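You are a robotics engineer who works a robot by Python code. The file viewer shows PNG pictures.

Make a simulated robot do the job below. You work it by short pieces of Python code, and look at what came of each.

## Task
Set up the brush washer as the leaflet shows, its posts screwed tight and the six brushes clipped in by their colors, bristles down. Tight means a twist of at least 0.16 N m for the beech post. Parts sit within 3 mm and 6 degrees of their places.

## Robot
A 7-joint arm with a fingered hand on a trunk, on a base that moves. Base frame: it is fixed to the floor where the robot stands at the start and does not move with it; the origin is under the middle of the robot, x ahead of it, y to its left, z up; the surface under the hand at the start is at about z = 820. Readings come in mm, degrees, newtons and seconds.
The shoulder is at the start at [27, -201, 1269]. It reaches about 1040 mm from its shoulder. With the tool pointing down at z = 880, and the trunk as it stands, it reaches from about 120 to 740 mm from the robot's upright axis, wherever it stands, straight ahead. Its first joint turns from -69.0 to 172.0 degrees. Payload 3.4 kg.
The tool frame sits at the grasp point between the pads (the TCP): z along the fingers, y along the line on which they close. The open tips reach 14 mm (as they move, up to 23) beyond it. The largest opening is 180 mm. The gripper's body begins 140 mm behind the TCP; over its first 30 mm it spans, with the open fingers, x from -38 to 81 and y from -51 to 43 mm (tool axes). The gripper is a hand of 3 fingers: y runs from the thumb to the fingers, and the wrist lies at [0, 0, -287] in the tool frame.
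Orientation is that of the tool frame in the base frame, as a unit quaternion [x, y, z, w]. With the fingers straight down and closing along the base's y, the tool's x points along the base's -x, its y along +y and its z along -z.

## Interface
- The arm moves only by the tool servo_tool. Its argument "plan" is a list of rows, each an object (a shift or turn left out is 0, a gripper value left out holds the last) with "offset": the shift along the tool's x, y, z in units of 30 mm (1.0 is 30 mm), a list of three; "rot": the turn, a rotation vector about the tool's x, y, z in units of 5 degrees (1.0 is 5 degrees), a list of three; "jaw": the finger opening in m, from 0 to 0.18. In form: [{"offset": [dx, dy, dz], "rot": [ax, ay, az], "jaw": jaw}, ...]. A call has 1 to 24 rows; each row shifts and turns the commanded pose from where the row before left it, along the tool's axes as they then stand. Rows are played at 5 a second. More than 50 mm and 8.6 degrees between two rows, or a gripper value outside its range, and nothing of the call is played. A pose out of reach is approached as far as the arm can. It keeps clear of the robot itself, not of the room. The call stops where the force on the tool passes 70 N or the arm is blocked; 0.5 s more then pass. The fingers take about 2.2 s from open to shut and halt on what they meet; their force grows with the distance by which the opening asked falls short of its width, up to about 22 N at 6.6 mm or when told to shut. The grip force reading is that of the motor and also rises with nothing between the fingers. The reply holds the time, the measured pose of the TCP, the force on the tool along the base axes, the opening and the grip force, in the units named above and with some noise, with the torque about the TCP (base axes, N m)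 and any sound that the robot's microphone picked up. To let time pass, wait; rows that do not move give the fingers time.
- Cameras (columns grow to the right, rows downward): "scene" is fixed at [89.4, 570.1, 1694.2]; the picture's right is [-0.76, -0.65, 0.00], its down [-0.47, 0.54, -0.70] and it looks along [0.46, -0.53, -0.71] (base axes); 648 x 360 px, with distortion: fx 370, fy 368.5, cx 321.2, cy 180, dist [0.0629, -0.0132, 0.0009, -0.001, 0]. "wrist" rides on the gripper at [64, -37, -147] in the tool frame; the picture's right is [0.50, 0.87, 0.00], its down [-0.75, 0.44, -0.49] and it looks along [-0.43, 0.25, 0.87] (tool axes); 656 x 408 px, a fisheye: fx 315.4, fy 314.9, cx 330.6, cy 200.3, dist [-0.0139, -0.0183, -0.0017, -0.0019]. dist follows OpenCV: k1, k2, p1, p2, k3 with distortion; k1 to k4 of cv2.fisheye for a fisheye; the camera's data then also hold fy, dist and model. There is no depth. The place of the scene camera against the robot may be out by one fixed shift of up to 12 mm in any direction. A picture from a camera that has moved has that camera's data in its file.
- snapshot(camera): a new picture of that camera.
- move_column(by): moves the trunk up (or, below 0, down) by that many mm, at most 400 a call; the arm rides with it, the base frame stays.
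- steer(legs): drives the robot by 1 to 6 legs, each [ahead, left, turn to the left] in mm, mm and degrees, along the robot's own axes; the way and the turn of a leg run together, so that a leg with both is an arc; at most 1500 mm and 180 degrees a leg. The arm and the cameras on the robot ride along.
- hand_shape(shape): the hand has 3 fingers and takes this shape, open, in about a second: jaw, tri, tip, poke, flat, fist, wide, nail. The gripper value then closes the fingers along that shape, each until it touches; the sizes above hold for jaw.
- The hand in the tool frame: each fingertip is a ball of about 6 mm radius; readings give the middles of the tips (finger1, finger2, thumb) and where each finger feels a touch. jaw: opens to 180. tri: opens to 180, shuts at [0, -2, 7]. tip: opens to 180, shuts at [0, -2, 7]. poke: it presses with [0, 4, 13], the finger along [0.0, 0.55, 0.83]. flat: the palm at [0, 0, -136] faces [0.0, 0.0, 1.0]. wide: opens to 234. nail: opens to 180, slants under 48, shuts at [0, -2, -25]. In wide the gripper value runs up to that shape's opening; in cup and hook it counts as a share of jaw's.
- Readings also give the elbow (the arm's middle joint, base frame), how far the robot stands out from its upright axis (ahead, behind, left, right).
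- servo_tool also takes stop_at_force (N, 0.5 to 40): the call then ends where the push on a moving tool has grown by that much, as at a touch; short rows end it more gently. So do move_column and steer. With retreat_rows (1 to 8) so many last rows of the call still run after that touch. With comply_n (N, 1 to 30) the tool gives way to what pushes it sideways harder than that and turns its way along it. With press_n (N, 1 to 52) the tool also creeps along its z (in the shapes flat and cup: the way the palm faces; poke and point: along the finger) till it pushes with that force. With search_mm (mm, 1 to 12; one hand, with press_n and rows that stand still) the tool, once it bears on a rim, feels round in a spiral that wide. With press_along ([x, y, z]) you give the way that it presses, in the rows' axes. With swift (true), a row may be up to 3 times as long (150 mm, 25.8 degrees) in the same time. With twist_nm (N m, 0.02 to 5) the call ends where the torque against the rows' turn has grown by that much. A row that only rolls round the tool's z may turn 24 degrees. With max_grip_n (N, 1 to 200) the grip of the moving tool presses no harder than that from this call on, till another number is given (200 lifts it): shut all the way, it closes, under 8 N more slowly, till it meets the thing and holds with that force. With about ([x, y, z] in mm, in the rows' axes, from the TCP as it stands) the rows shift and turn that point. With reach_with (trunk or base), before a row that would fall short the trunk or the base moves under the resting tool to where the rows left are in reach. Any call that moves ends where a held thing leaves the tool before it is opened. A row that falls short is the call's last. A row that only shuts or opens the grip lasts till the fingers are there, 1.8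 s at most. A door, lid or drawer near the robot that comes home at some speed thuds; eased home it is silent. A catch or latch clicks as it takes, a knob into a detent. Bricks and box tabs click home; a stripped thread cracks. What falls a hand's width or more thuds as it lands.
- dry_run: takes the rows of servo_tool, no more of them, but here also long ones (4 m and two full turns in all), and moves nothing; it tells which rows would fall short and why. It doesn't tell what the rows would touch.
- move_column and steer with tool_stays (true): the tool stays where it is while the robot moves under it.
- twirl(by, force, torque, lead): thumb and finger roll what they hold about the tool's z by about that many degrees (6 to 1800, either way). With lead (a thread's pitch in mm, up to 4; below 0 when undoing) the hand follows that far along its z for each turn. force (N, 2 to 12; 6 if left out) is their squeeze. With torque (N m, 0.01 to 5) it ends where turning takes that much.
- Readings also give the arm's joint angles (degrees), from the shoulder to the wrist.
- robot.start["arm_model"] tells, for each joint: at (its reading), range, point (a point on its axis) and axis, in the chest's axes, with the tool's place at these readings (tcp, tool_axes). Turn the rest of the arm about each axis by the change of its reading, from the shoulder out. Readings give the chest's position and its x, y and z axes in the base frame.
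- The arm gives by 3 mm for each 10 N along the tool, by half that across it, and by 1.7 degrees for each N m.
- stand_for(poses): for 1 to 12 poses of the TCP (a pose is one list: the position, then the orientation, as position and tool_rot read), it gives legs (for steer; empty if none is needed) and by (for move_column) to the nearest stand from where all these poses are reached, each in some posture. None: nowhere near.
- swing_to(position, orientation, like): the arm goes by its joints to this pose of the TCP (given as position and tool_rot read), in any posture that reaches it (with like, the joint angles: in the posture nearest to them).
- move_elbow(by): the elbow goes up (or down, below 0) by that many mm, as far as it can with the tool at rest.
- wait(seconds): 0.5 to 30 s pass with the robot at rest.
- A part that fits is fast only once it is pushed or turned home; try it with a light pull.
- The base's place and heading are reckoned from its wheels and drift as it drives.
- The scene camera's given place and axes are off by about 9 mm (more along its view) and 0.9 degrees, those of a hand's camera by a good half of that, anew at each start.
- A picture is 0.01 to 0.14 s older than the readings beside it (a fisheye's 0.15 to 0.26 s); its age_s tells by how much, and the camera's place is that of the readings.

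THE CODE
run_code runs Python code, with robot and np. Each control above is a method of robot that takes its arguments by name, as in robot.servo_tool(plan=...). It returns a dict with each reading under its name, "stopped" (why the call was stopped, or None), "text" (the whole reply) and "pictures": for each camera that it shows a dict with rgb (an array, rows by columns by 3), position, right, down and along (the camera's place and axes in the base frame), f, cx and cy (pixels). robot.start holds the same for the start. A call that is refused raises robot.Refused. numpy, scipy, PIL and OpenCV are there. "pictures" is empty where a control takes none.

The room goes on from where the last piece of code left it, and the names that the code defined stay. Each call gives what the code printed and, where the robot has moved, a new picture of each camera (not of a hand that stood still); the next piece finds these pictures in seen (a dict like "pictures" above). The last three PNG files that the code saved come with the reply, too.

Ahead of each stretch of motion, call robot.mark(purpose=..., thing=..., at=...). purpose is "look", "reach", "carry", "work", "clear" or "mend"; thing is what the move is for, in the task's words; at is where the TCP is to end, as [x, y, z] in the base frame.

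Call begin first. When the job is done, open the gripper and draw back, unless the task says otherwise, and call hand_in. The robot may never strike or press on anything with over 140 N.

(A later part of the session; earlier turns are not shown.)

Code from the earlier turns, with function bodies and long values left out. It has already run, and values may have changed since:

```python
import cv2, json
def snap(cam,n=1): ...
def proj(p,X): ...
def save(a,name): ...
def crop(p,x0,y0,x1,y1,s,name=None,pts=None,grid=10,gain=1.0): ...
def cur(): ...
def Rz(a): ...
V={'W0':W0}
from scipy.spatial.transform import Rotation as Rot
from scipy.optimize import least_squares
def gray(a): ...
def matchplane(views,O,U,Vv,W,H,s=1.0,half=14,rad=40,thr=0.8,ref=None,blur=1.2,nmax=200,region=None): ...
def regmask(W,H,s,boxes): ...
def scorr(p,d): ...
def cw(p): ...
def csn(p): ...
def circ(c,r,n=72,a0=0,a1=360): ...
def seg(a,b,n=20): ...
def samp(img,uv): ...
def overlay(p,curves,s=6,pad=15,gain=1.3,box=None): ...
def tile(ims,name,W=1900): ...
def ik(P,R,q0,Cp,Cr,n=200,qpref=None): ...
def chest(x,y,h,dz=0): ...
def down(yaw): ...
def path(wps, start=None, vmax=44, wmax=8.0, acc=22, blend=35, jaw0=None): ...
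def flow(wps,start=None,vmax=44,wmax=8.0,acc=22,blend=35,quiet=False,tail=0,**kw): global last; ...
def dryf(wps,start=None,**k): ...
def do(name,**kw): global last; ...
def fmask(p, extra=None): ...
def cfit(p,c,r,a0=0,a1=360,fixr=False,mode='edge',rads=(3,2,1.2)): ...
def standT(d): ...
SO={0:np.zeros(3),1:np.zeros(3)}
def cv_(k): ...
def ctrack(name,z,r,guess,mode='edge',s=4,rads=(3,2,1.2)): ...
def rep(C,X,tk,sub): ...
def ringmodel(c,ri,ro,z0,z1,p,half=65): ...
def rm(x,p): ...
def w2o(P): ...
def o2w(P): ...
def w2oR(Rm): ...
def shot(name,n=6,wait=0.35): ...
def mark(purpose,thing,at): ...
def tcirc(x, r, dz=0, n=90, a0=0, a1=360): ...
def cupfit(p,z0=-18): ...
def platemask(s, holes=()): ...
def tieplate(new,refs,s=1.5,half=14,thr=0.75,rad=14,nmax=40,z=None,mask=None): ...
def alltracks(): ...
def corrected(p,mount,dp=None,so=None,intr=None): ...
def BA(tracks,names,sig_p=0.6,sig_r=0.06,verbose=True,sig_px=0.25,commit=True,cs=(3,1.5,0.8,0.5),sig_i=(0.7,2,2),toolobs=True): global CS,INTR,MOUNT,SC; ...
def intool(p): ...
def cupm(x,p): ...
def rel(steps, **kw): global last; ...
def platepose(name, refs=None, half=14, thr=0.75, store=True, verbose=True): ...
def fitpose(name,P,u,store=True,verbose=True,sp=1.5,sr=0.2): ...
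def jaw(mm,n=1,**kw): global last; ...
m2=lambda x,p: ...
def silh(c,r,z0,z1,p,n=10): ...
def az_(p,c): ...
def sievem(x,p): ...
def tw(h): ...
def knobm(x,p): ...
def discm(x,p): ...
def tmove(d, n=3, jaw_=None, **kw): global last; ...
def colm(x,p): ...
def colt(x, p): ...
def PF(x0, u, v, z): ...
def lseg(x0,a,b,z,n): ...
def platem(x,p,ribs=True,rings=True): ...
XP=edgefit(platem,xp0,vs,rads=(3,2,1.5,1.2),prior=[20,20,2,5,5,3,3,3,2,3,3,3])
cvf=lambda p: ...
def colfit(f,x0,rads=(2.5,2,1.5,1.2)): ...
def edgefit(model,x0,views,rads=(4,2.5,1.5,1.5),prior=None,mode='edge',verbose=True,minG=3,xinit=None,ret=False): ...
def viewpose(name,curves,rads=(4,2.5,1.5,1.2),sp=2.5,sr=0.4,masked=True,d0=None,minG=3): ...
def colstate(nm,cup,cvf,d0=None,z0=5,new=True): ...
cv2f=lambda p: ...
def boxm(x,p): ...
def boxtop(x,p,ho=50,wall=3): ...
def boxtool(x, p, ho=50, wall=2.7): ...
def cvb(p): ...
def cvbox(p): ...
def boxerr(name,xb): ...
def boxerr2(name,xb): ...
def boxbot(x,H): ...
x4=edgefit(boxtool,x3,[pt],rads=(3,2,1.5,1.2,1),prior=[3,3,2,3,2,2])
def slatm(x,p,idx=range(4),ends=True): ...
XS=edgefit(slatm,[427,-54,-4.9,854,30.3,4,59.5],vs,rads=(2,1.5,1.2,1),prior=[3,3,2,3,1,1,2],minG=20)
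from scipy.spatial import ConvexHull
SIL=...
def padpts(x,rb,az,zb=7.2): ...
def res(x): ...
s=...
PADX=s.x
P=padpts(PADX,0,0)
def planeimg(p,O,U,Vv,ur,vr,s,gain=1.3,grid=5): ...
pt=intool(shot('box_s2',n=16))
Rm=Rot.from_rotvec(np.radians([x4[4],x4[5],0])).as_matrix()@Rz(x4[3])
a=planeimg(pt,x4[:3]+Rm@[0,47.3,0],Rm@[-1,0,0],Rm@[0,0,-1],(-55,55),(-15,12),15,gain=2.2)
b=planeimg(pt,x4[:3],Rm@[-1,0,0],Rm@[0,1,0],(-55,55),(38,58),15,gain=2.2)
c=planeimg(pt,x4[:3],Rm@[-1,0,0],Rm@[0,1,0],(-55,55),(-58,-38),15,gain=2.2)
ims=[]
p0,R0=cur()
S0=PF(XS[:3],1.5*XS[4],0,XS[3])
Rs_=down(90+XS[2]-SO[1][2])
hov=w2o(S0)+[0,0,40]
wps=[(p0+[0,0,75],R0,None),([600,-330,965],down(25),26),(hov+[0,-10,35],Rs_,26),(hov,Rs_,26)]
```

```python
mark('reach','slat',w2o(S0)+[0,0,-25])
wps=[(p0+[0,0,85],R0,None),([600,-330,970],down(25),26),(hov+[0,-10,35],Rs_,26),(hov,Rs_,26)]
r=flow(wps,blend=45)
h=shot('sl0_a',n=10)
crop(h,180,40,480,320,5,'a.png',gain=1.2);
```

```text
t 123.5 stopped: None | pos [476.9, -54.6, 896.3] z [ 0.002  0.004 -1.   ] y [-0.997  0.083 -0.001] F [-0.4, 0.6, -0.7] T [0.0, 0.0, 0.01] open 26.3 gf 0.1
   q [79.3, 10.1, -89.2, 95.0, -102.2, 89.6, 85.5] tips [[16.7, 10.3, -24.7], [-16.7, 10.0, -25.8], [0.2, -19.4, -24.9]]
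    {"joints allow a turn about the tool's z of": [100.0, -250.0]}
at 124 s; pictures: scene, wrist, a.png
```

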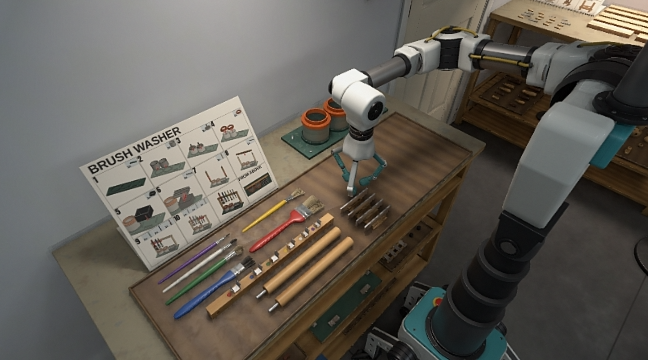

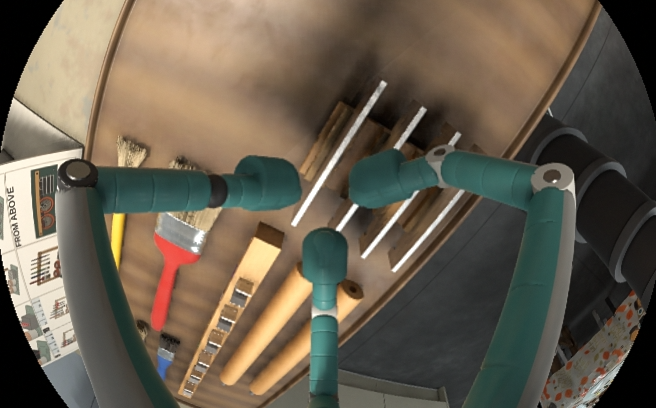

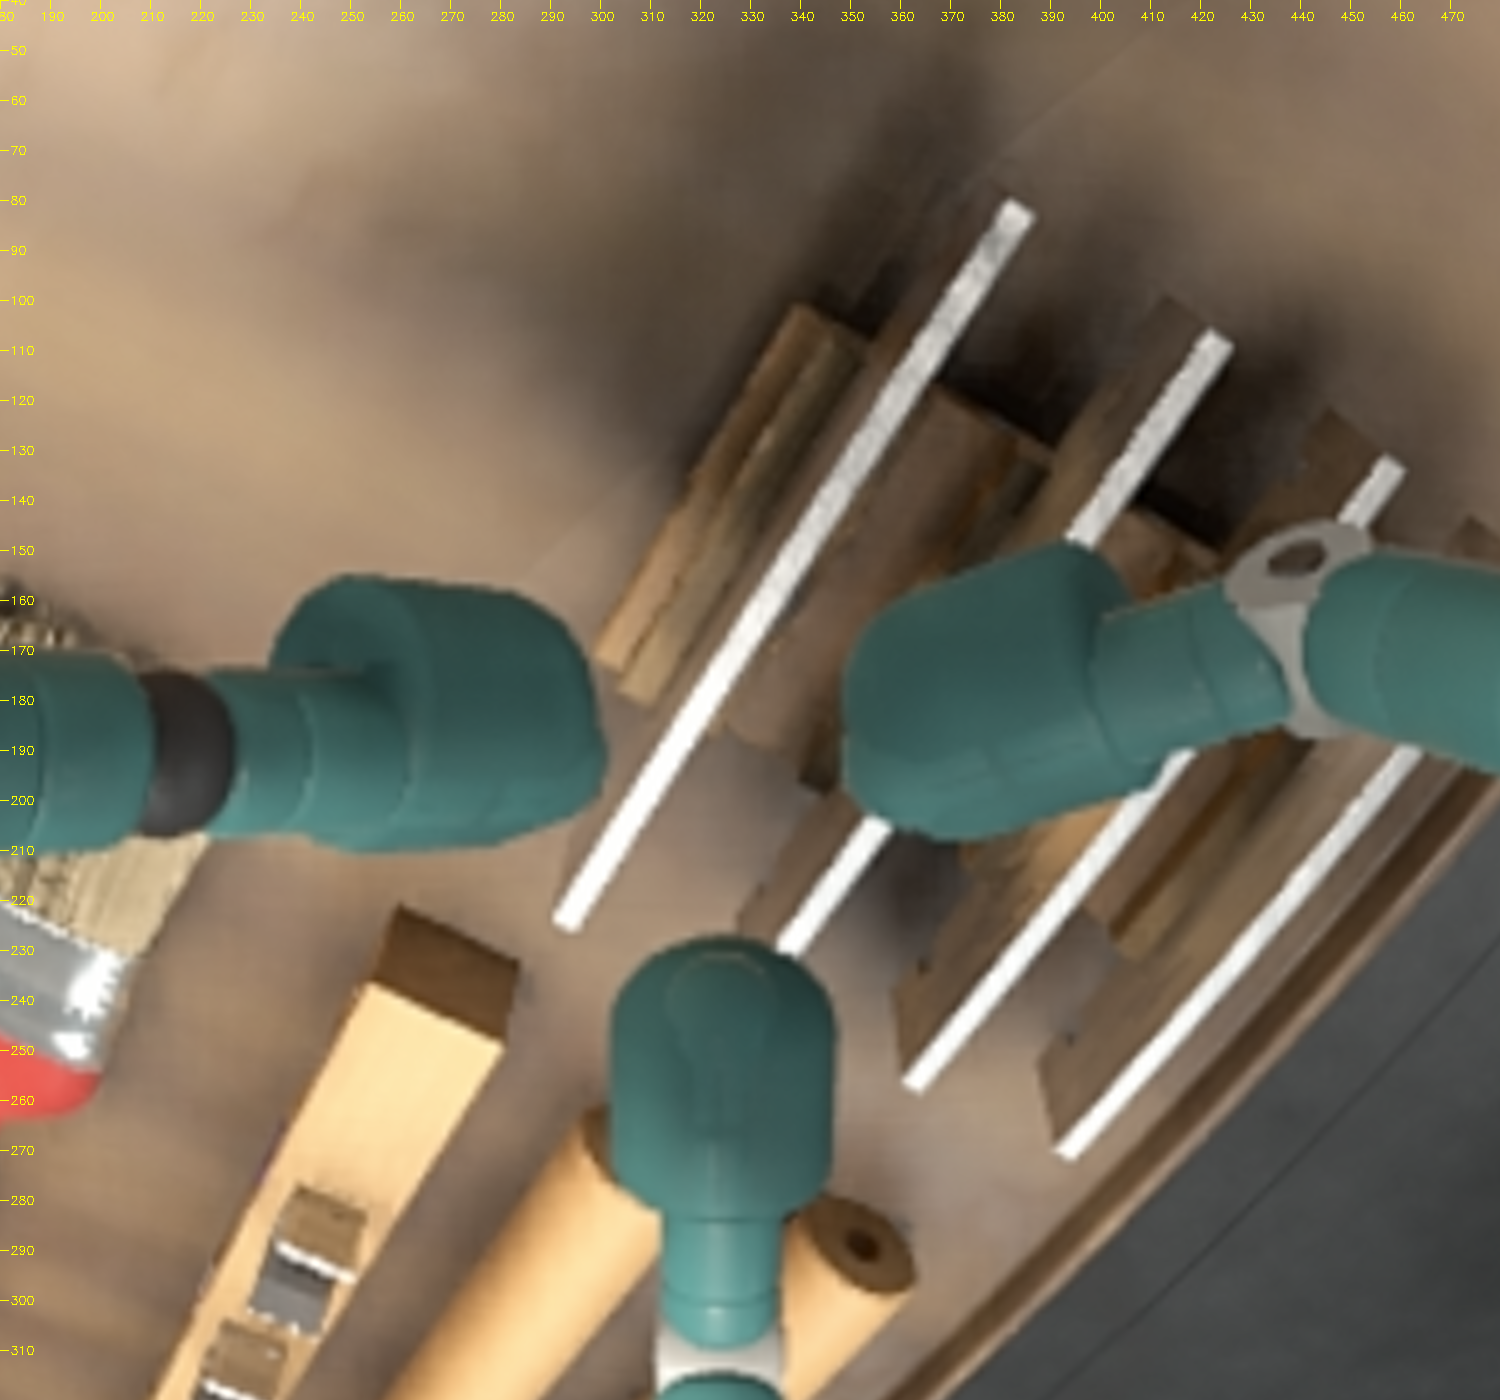

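```python
ptn=intool(cv_('sl0_a')); ptj=intool(cv_('sieveB_g'))
SILN={2:[(234,172),(237,165),(243,158),(250,155),(265,156),(282,158),(290,163),(296,170),(299,180),(301.5,191),(299,198),(292,202),(280,207),(268,210),(250,210),(242,208)],
0:[(348.5,180),(350,171),(356,164),(366,158),(380,152),(391,149),(398,150),(403,156),(405,161),(348.5,190),(351,198),(357,203),(365,207),(373,208),(385,205),(400,201),(409,198)],
1:[(325,227),(316,229),(308,234),(303,242),(302,255),(302,270),(305,277),(311,281.5),(334,229),(342,235),(346.5,243),(347,255),(346.5,268),(343,277),(337,282)]}
sph=np.array([[np.cos(a)*np.cos(b),np.sin(a)*np.cos(b),np.sin(b)] for a in np.linspace(0,2*np.pi,20,endpoint=False) for b in np.linspace(-1.45,1.45,11)])
def pad2(sh,al,rb,az,zb,dz=0,dr=0):
    e,s0,s1,R,rn,R2=sh
    er=np.array([np.cos(np.radians(az)),np.sin(np.radians(az)),0]); et=np.array([-er[1],er[0],0]); ez=np.array([0,0,1.])
    a=np.radians(al); back=er*np.sin(a)-ez*np.cos(a); out=er*np.cos(a)+ez*np.sin(a)
    b=er*(rb+dr)+ez*(zb+dz); c=b+e*out; th=np.linspace(0,2*np.pi,36,endpoint=False); P=[]
    prof=[(s1,1-1.5/R),(s1-1.5,1),((s0+s1)/2,1),(s0,1)]+[(s0-(s0+rn)*np.sin(t),np.cos(t)) for t in np.radians([15,30,45,60,75,88])]
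    for s,r in prof: P.append(c+s*back+r*(R2*np.cos(th)[:,None]*out+R*np.sin(th)[:,None]*et))
    return np.vstack(P+[b+6*sph])
def res(x):
    o=[]
    for p,S,al,rb,zb in ((ptj,SIL,x[6],23.0,7.3),(ptn,SILN,x[7],19.4,-25.0)):
        for k,az in ((0,30),(1,150),(2,270)):
            uv=proj(p,pad2(x[:6],al,rb,az,zb)+[x[8],x[9],x[10]]); H=ConvexHull(uv); q=np.array(S[k],float)
            o.append((q@H.equations[:,:2].T+H.equations[:,2]).max(1))
    return np.r_[np.concatenate(o),x[8:11]/np.array([1,1,0.7])]
s=least_squares(res,[5,4,20,11,6,11,42,65,0,0,0],loss='soft_l1'); print(s.x.round(1),np.abs(s.fun).mean().round(2)); PX=s.x
for al,zb in ((PX[6],7.3),(PX[7],-25)):
    P=pad2(PX[:6],al,0,0,0); print('alpha',round(al),'radial',P[:,0].min().round(1),P[:,0].max().round(1),'below ball',P[:,2].max().round(1),'at radial',P[P[:,2].argmax(),0].round(1))
crop(ptn,220,130,430,300,7,'a.png',pts=np.vstack([proj(ptn,pad2(PX[:6],PX[7],19.4,az,-25)+PX[8:11]) for az in (30,150,270)]),gain=1.2)
sc=snap('scene',16); crop(sc,320,140,400,230,12,'b.png',gain=1.3);
```

```text
[ 6.   4.3 18.4 11.5  8.  12.2 31.7 58.6 -0.1 -0.9 -0.3] 1.07
alpha 32 radial -6.0 24.3 below ball 11.8 at radial 7.0
alpha 59 radial -6.0 24.3 below ball 15.1 at radial 7.0
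at 124 s; pictures: a.png, b.png
```

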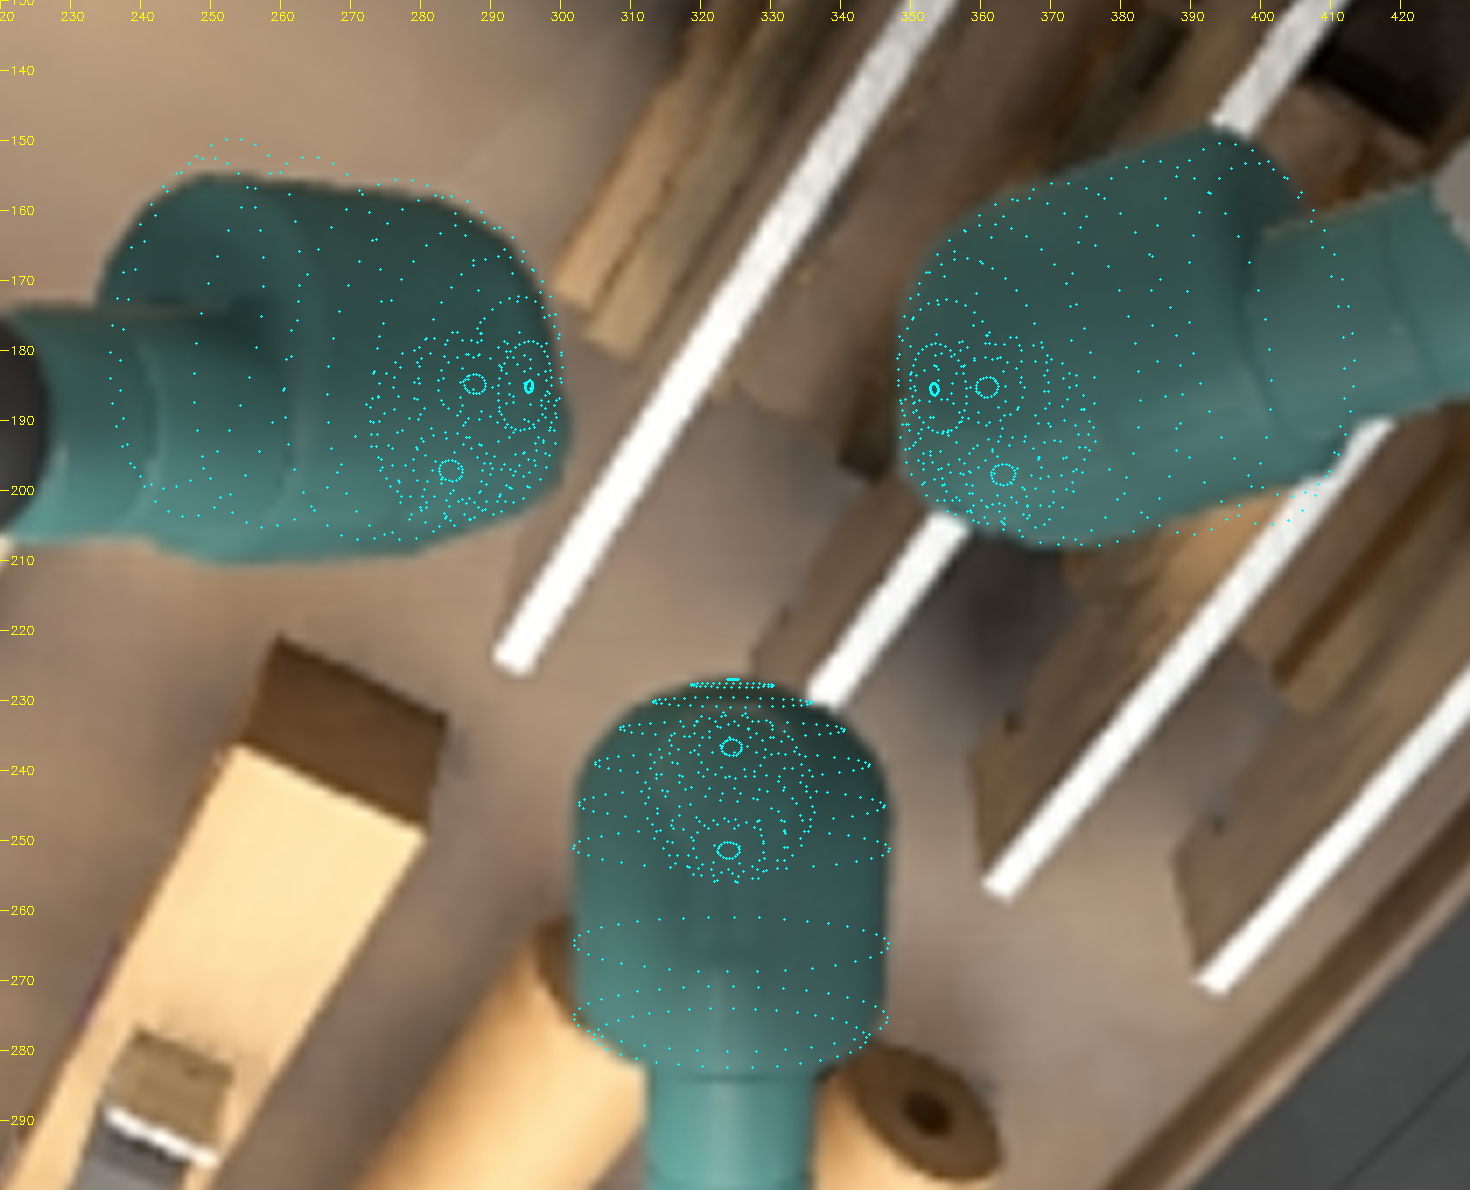

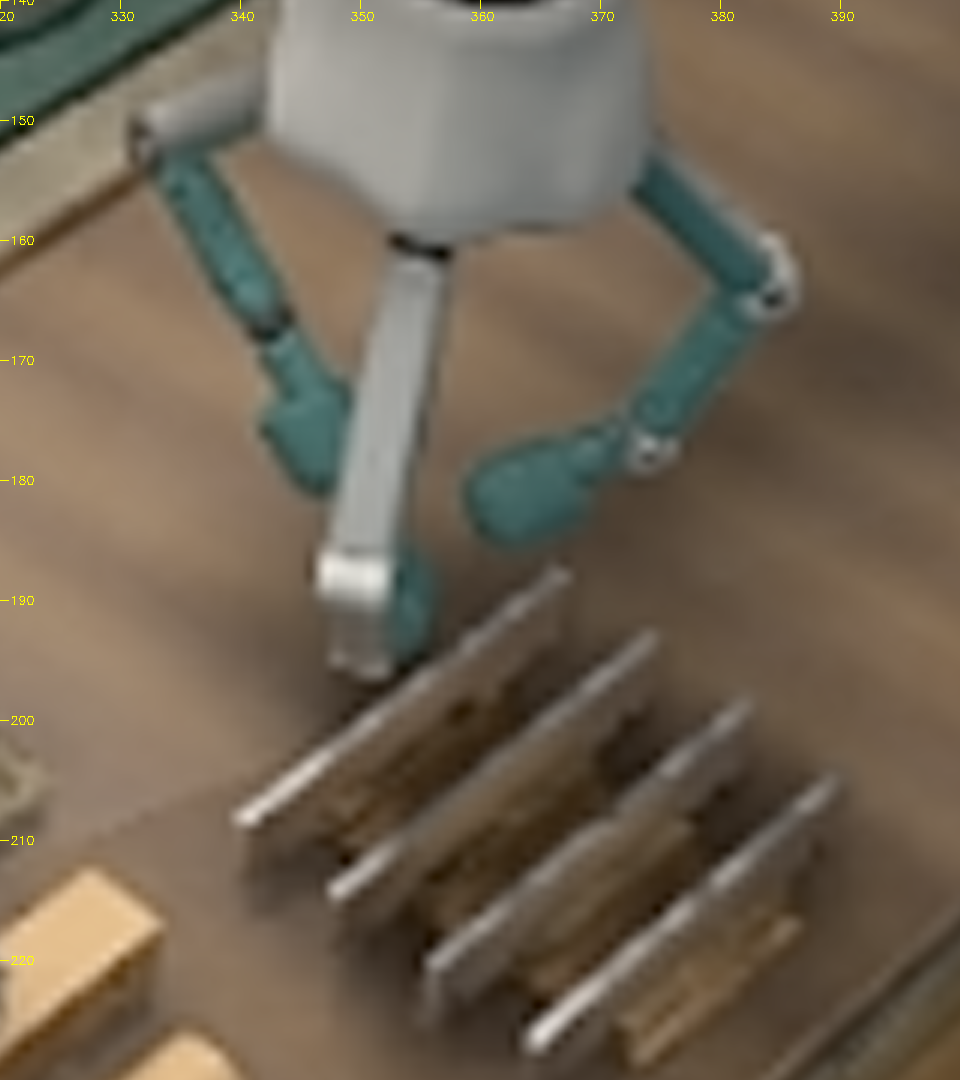

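```python
def hull2(P): 
    H=ConvexHull(P); return H.equations
def sd(eq,q): return (eq[:,:2]@np.array(q)+eq[:,2]).max()
for nm,al,zb in (('nail',PX[7],-25.),('jaw',PX[6]+6,7.2)):
    print(nm)
    for op in (10,14,18,22):
        rb=op/2+6
        F=pad2(PX[:6],al,rb,30,zb)[:,1:]; T=pad2(PX[:6],al,rb,270,zb)[:,1:]
        yf=F[:,0].min(); yt=T[:,0].max(); zf=F[F[:,0].argmin(),1]
        s_=[sd(hull2(F),(-3.5+30.1-2,zb+d)) for d in (-1,1,3)]
        print(' open',op,'finger face',yf.round(1),'at z',zf.round(1),'thumb face',yt.round(1),'clear to neighbour in holder (top at zb-1,+1,+3)',np.round(s_,1))
    rb=11.2; F=pad2(PX[:6],al,rb,30,zb)[:,1:]; T=pad2(PX[:6],al,rb,270,zb)[:,1:]
    for top in ((zb+1,zb+3) if nm=='nail' else (zb-2,zb)):
        for th in (0,6,9,12,15):
            t=np.radians(th); ys=-3.4
            def W(P):  # -> (toward neighbour, up), origin at the slat's notch ceiling
                n=P[:,0]-ys; a=17.5-(P[:,1]-top); return np.stack([n*np.cos(t)-a*np.sin(t),a*np.cos(t)+n*np.sin(t)],1)
            eF=hull2(W(F)); eT=hull2(W(T))
            hs=np.arange(14,-0.1,-0.25)
            hn=min([h_ for h_ in hs if min(sd(eF,(x_,17.5-h_)) for x_ in (20,22,24))>0],default=99)
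            hw=min([h_ for h_ in hs if min(sd(eT,(-x_,7-h_)) for x_ in (14.3,15.5,17))>0],default=99)
            print('  top',top,'tilt',th,'lowest above seat: neighbour',hn,'far wall',hw)
```

```text
nail
 open 10 finger face -2.7 at z -22.0 thumb face -5.0 clear to neighbour in holder (top at zb-1,+1,+3) [-0.   0.1  0.7]
 open 14 finger face -1.7 at z -22.0 thumb face -7.0 clear to neighbour in holder (top at zb-1,+1,+3) [-1.  -0.9 -0.3]
 open 18 finger face -0.7 at z -22.0 thumb face -9.0 clear to neighbour in holder (top at zb-1,+1,+3) [-2.  -1.9 -1.1]
 open 22 finger face 0.3 at z -22.0 thumb face -11.0 clear to neighbour in holder (top at zb-1,+1,+3) [-3.  -2.8 -1.9]
  top -24.0 tilt 0 lowest above seat: neighbour 11.0 far wall 3.75
  top -24.0 tilt 6 lowest above seat: neighbour 8.25 far wall 5.25
  top -24.0 tilt 9 lowest above seat: neighbour 6.25 far wall 6.0
  top -24.0 tilt 12 lowest above seat: neighbour 4.0 far wall 7.0
  top -24.0 tilt 15 lowest above seat: neighbour 1.5 far wall 7.75
  top -22.0 tilt 0 lowest above seat: neighbour 9.0 far wall 1.75
  top -22.0 tilt 6 lowest above seat: neighbour 6.0 far wall 3.25
  top -22.0 tilt 9 lowest above seat: neighbour 3.75 far wall 4.0
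  top -22.0 tilt 12 lowest above seat: neighbour 1.25 far wall 5.0
  top -22.0 tilt 15 lowest above seat: neighbour 0.0 far wall 5.75
jaw
 open 10 finger face -2.4 at z 6.4 thumb face -5.0 clear to neighbour in holder (top at zb-1,+1,+3) [2.2 2.9 3.7]
 open 14 finger face -1.4 at z 6.4 thumb face -7.0 clear to neighbour in holder (top at zb-1,+1,+3) [1.3 2.  2.7]
 open 18 finger face -0.4 at z 6.4 thumb face -9.0 clear to neighbour in holder (top at zb-1,+1,+3) [0.4 1.1 1.8]
 open 22 finger face 0.6 at z 6.4 thumb face -11.0 clear to neighbour in holder (top at zb-1,+1,+3) [-0.6  0.1  0.9]
  top 5.2 tilt 0 lowest above seat: neighbour 11.75 far wall 4.0
  top 5.2 tilt 6 lowest above seat: neighbour 9.0 far wall 5.75
  top 5.2 tilt 9 lowest above seat: neighbour 7.25 far wall 6.75
  top 5.2 tilt 12 lowest above seat: neighbour 4.75 far wall 7.5
  top 5.2 tilt 15 lowest above seat: neighbour 0.5 far wall 8.5
  top 7.2 tilt 0 lowest above seat: neighbour 9.75 far wall 2.0
  top 7.2 tilt 6 lowest above seat: neighbour 6.75 far wall 3.75
  top 7.2 tilt 9 lowest above seat: neighbour 4.75 far wall 4.75
  top 7.2 tilt 12 lowest above seat: neighbour 1.5 far wall 5.5
  top 7.2 tilt 15 lowest above seat: neighbour 0.0 far wall 6.5
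at 124 s; pictures: none, as the robot has not moved
```

```python
h=cv_('sl0_a')
def slat1(x,p,th=4.0,hl=59.3):
    # x: cx,cy,yaw,z
    return [(lseg(x[:3],(th/2,-hl+3),(th/2,hl-3),x[3],40),'edge'),(lseg(x[:3],(-th/2,-hl+3),(-th/2,hl-3),x[3],40),'edge'),lseg(x[:3],(-1,hl),(1,hl),x[3],5),lseg(x[:3],(-1,-hl),(1,-hl),x[3],5)]
x0=XS.copy(); x0[5]=4.1
XS2=edgefit(slatm,x0,[h],rads=(6,4,2,1.5,1.2),prior=[3,3,1,3,.2,.5,.3],minG=20)
print(XS.round(2), h['T'][0], cur()[0])
tile([overlay(h,slatm(XS2,h),s=5,gain=1.1),np.repeat((h['mask']*255).astype(np.uint8)[...,None],3,2)],'a.png')
```

```text
[426.23 -54.83  -4.66 853.58  30.18   3.95  59.37] n 97 med 0.11
[427.9  -54.08  -4.47 854.31  30.13   4.67  59.47] [475.71435469 -57.92747026 895.18353252] [476.9 -54.6 896.3]
at 124 s; pictures: a.png
```

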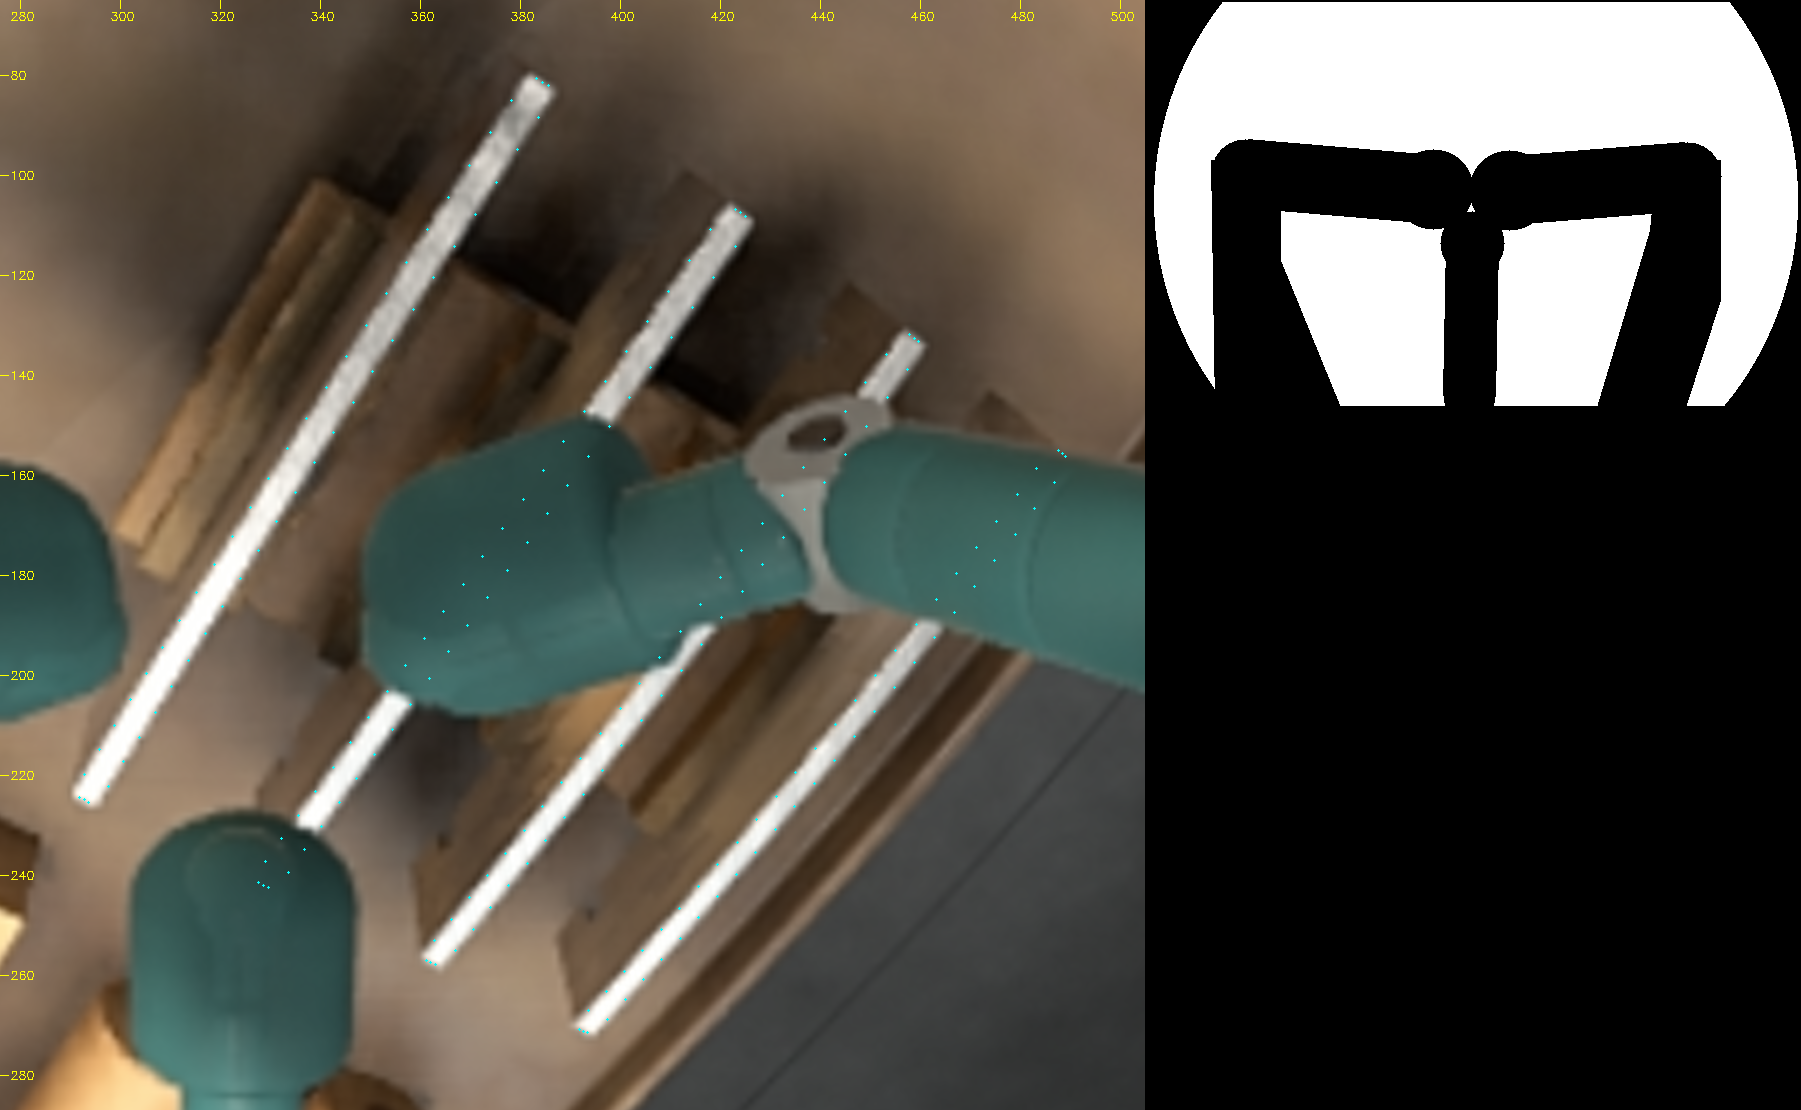

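```python
fmask_old=fmask
def fmask(p,extra=None):
    rd=p['rd']; tips=np.array(rd['fingertips'])
    if tips[:,2].mean()>-15: return fmask_old(p)
    m=np.ones((408,656),np.uint8); f=intool(p)
    for t,az,k in zip(tips,(30,150,270),[(545,176),(324,395),(85,175)]):
        P=pad2(PX[:6],PX[7],0,az,0)+t+PX[8:11]; uv=proj(f,P); H=ConvexHull(uv); poly=np.round(uv[H.vertices]).astype(np.int32)
        cv2.fillPoly(m,[poly],0); cv2.polylines(m,[poly],True,0,7)
        er=np.array([np.cos(np.radians(az)),np.sin(np.radians(az)),0])
        a=proj(f,[t+er*14+[0,0,-8],t+er*36+[0,0,-21]]).astype(int)
        cv2.line(m,tuple(a[0]),tuple(a[1]),0,46 if az!=150 else 32); cv2.line(m,tuple(a[1]),k,0,54 if az!=150 else 36)
    for poly in [[(108,160),(115,260),(170,408),(60,408),(52,160)],[(580,160),(580,300),(545,408),(458,408),(512,240),(520,160)]]:
        cv2.fillPoly(m,[np.array(poly,np.int32)],0)
    u,v=np.meshgrid(np.arange(656),np.arange(408)); m[np.hypot(u-330.6,v-200.3)>322]=0
    m[:2]=0;m[-2:]=0
    return m.astype(np.float32)
V['sl0_a']['mask']=fmask(V['sl0_a'])
def slatrel(name,i,x0=None,show=False):
    h=cv_(name); x0=XS2 if x0 is None else x0
    m=lambda x,p:slatm(x,p,idx=range(i,4))
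    x=edgefit(m,x0,[h],rads=(7,4,2,1.5,1.2),prior=[3,3,1,2,.05,.3,.1],minG=20)
    c=PF(x[:3],(1.5-i)*x[4],0,x[3]); x1=edgefit(slat1,[c[0],c[1],x[2],c[2]],[h],rads=(2.5,1.5,1.2),prior=[1,1,1,.05],minG=20)
    t,R=h['T']; ct=R.T@(np.array([x1[0],x1[1],x1[3]])-t); ax=R.T@PF([0,0,x1[2]],0,-1,0)
    print('slat top in tool',ct.round(2),'turn',np.degrees(np.arctan2(ax[1],ax[0])).round(2),'pitch',np.degrees(ax[2]).round(2))
    if show:
        o=dict(h); o['rgb']=h['rgb']*(0.6+0.4*h['mask'][...,None]); save(overlay(o,slat1(x1,h)+m(x,h),s=4,gain=1.1),'a.png')
    return ct,np.degrees(np.arctan2(ax[1],ax[0]))
ct,an=slatrel('sl0_a',0)
d=ct-np.array([0,-4.0,-2]); print(d)
tmove(d,4,17)
h=shot('sl0_b'); ct,an=slatrel('sl0_b',0,show=True)
```

```text
[426.26 -54.82  -4.68 853.64  30.18   3.95  59.38] n 140 med 0.1
[471.42 -58.39  -4.66 853.64] n 90 med 0.1
slat top in tool [ 0.92  4.33 41.53] turn -0.12 pitch -0.14
[ 0.92103345  8.32963148 43.52968478]
t 124.8 stopped: None | pos [468.0, -55.0, 852.9] z [ 0.004  0.004 -1.   ] y [-0.997  0.083 -0.004] F [0.8, -0.5, -0.2] T [0.0, -0.03, -0.01] open 16.0 gf 0.1
   q [76.0, 10.1, -91.8, 94.7, -105.7, 86.7, 86.0] tips [[12.8, 6.5, -24.8], [-12.3, 7.2, -23.8], [0.2, -14.9, -24.0]]
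    {"joints allow a turn about the tool's z of": [90.0, -260.0]}
[425.73 -54.26  -4.64 854.24  30.19   3.91  59.37] n 143 med 0.1
[470.89 -57.92  -4.62 854.24] n 77 med 0.19
slat top in tool [-0.6  -4.9  -0.72] turn -0.12 pitch -0.19
at 125 s; pictures: scene, wrist, a.png
```

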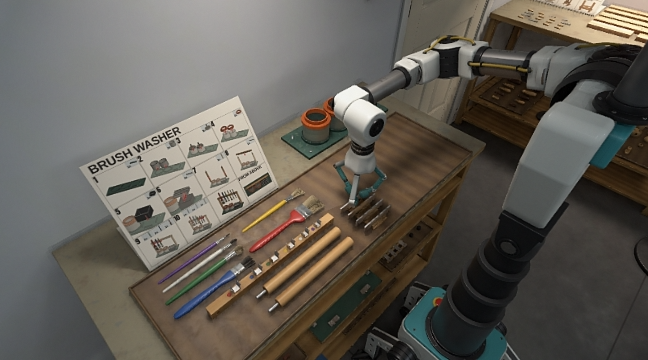

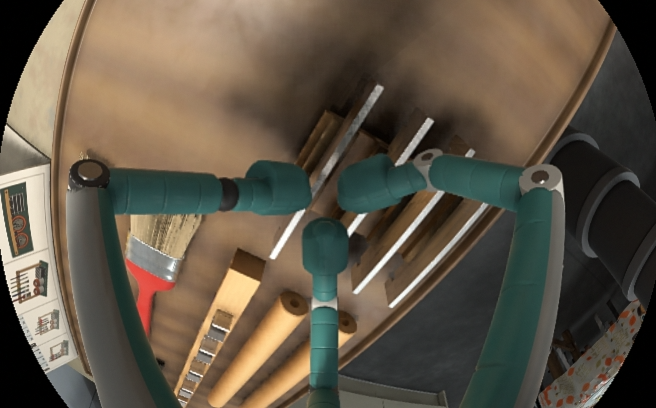

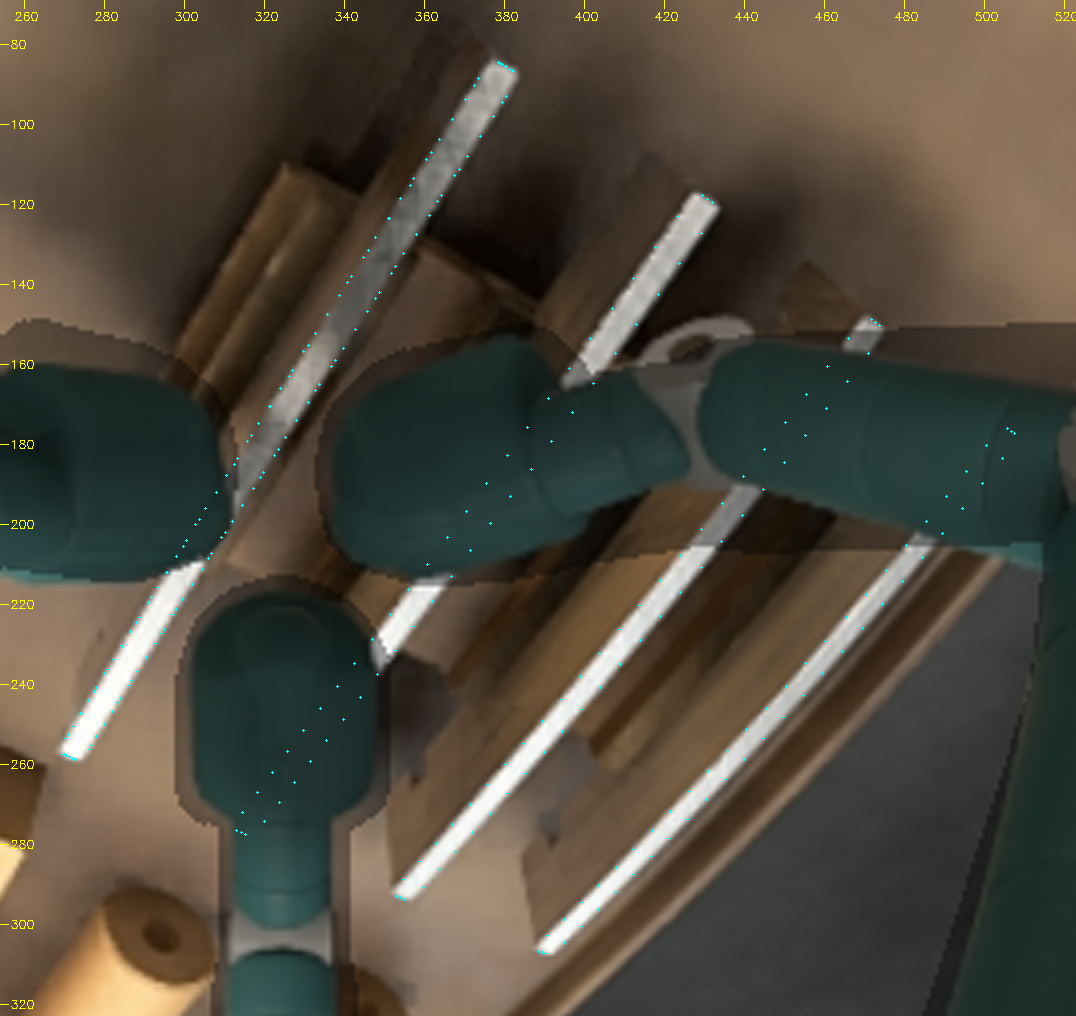

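```python
d=ct-np.array([0,-3.8,-23.5]); print(d)
tmove(d,5,None,stop_at_force=2.5)
h=shot('sl0_g'); ct,an=slatrel('sl0_g',0,show=True)
```

```text
[-0.59879619 -1.10166068 22.78075233]
t 126.5 stopped: None | pos [469.0, -54.4, 830.1] z [ 0.002  0.004 -1.   ] y [-0.997  0.083 -0.001] F [0.7, 0.5, 1.5] T [0.02, 0.02, -0.03] open 16.9 gf 0.0
   q [74.3, 9.8, -93.1, 93.2, -107.4, 85.0, 85.3] tips [[12.8, 6.5, -24.8], [-12.3, 7.2, -23.8], [0.0, -14.9, -24.1]]
    {'touch': [[37.3, 23.9, -26.9], None, None], "joints allow a turn about the tool's z of": [90.0, -260.0]}
[426.56 -55.09  -4.63 853.59  30.19   3.91  59.37] n 152 med 0.1
[471.69 -58.7   -4.64 853.59] n 76 med 0.2
slat top in tool [  0.69  -4.13 -24.11] turn -0.13 pitch -0.2
at 126 s; pictures: scene, wrist, a.png
```

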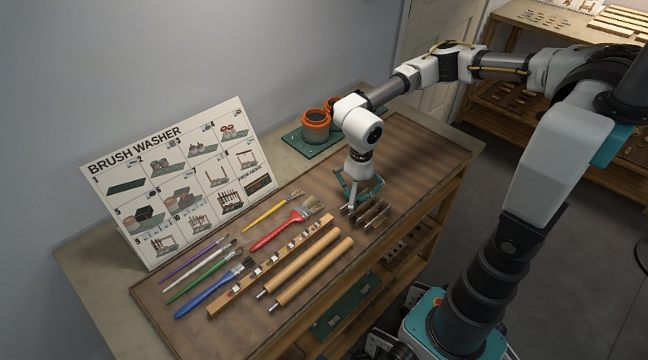

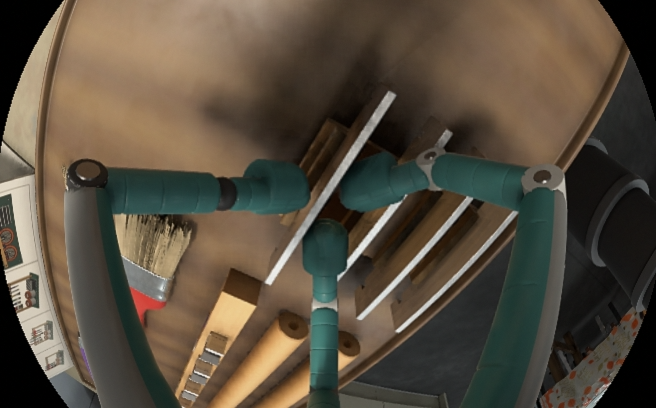

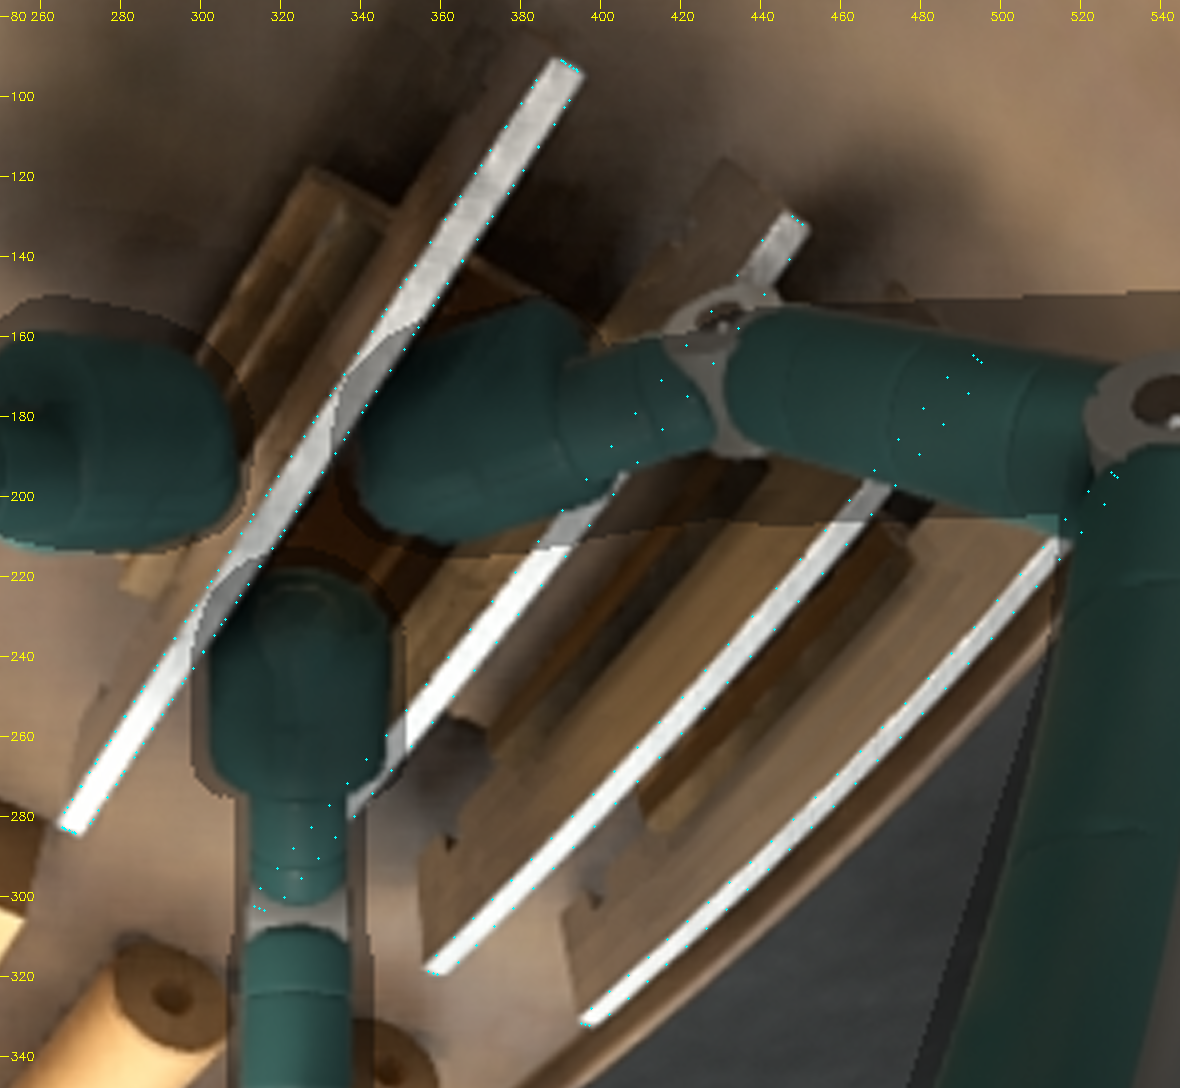

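```python
jaw(4,2,max_grip_n=9)
h=shot('sl0_c'); ct,an=slatrel('sl0_c',0,show=True)
```

```text
t 127.9 stopped: None | pos [468.8, -54.3, 830.0] z [ 0.002  0.004 -1.   ] y [-0.997  0.083 -0.001] F [-0.1, 0.1, 2.3] T [0.03, 0.02, 0.01] open 5.7 gf 6.4
   q [74.3, 9.8, -93.1, 93.1, -107.4, 85.0, 85.2] tips [[6.3, 4.1, -27.3], [-4.8, 4.4, -26.3], [0.3, -8.0, -25.7]]
    {'mean force': [-0.2, -0.37, 1.32], 'touch': [[2.2, 2.3, -23.4], [-3.2, 2.1, -22.9], [0.1, -5.1, -26.0]], "joints allow a turn about the tool's z of": [90.0, -260.0]}
[426.54 -55.01  -4.69 854.42  30.19   3.99  59.37] n 103 med 0.1
[472.88 -59.03  -4.94 854.42] n 14 med 0.13
slat top in tool [  1.03  -5.48 -25.1 ] turn 0.19 pitch -0.21
at 128 s; pictures: scene, wrist, a.png
```

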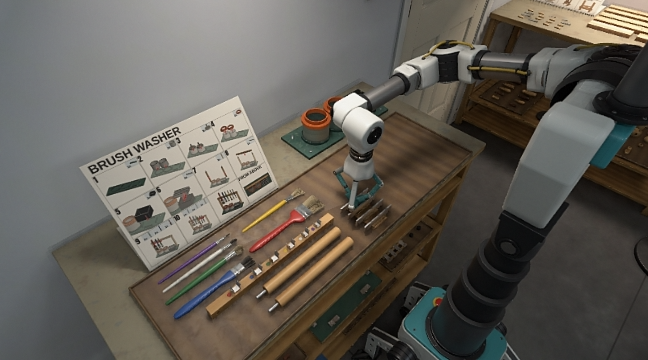

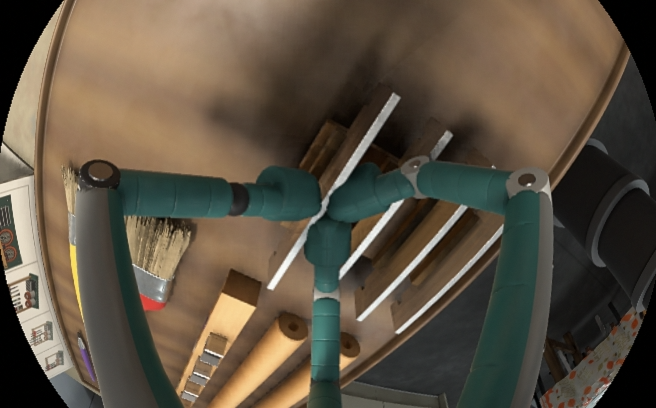

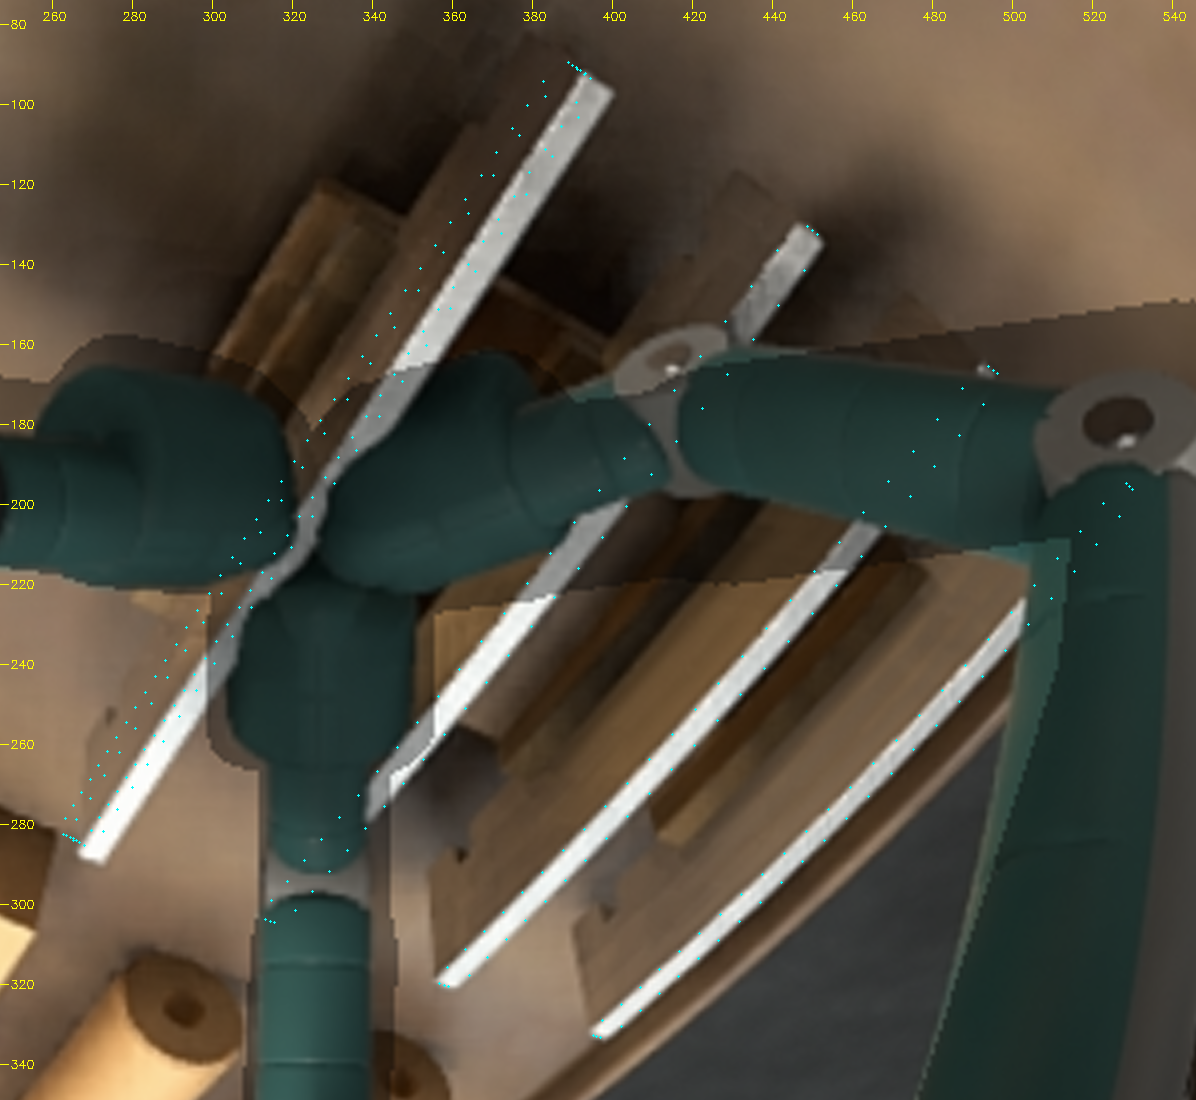

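```python
def slatT(x,p,th=4.0,hl=59.35):
    # slat's top face in the tool frame: centre x[:3], turn about z, pitch about y, roll about x (deg)
    Rm=Rot.from_euler('zyx',x[3:6],degrees=True).as_matrix()
    cs=[seg((-hl+3,th/2,0),(hl-3,th/2,0),50),seg((-hl+3,-th/2,0),(hl-3,-th/2,0),50),seg((hl,-1,0),(hl,1,0),6),seg((-hl,-1,0),(-hl,1,0),6)]
    return [c@Rm.T+x[:3] for c in cs]
def slatside(x,H=24,hl=59.35,th=4.0):
    Rm=Rot.from_euler('zyx',x[3:6],degrees=True).as_matrix(); y=-th/2
    cs=[seg((hl,y,3),(hl,y,H-1),10),seg((-hl,y,3),(-hl,y,H-1),10),seg((hl-1,y,H),(52,y,H),6),seg((-hl+1,y,H),(-52,y,H),6),seg((45,y,H),(15,y,H),14),seg((-45,y,H),(-25,y,H),10)]
    return [c@Rm.T+x[:3] for c in cs]
def fitheld(name,x0,show=True,rads=(4,2,1.5,1.2)):
    pt=intool(cv_(name)); x=edgefit(slatT,x0,[pt],rads=rads,prior=[3,3,3,2,2,.01],minG=15)
    if show: save(overlay(pt,slatT(x,pt)+slatside(x),s=5,gain=1.4),'a.png')
    return x
xs0=fitheld('sl0_c',[0.7,-1.8,-24,0,0,0],show=False)
mark('carry','slat',w2o(PF(XP,XP[5]-33,XP[6],872)))
rel([(0,0,2),(0,0,2.5),(0,0,0),(0,0,0)])
h=shot('sl0_d'); xs1=fitheld('sl0_d',xs0)
```

```text
[  0.81  -1.8  -24.24   0.3   -2.71   0.  ] n 71 med 0.18
t 129.0 stopped: None | pos [469.2, -53.7, 833.5] z [ 0.002  0.004 -1.   ] y [-0.997  0.083 -0.001] F [-0.3, 0.2, 0.1] T [0.01, -0.01, -0.02] open 5.4 gf 5.9
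   q [74.5, 9.7, -92.8, 93.2, -107.2, 85.3, 85.3] tips [[6.3, 4.1, -27.3], [-4.8, 4.4, -26.3], [0.0, -9.3, -26.3]]
    {'mean force': [-0.17, 0.13, -0.31], 'touch': [[3.5, 1.6, -23.1], [-3.3, 1.2, -23.2], [-0.3, -4.7, -25.7]], "joints allow a turn about the tool's z of": [90.0, -260.0]}
[  0.78  -1.64 -23.15   0.63  -3.41   0.  ] n 71 med 0.16
at 129 s; pictures: scene, wrist, a.png
```

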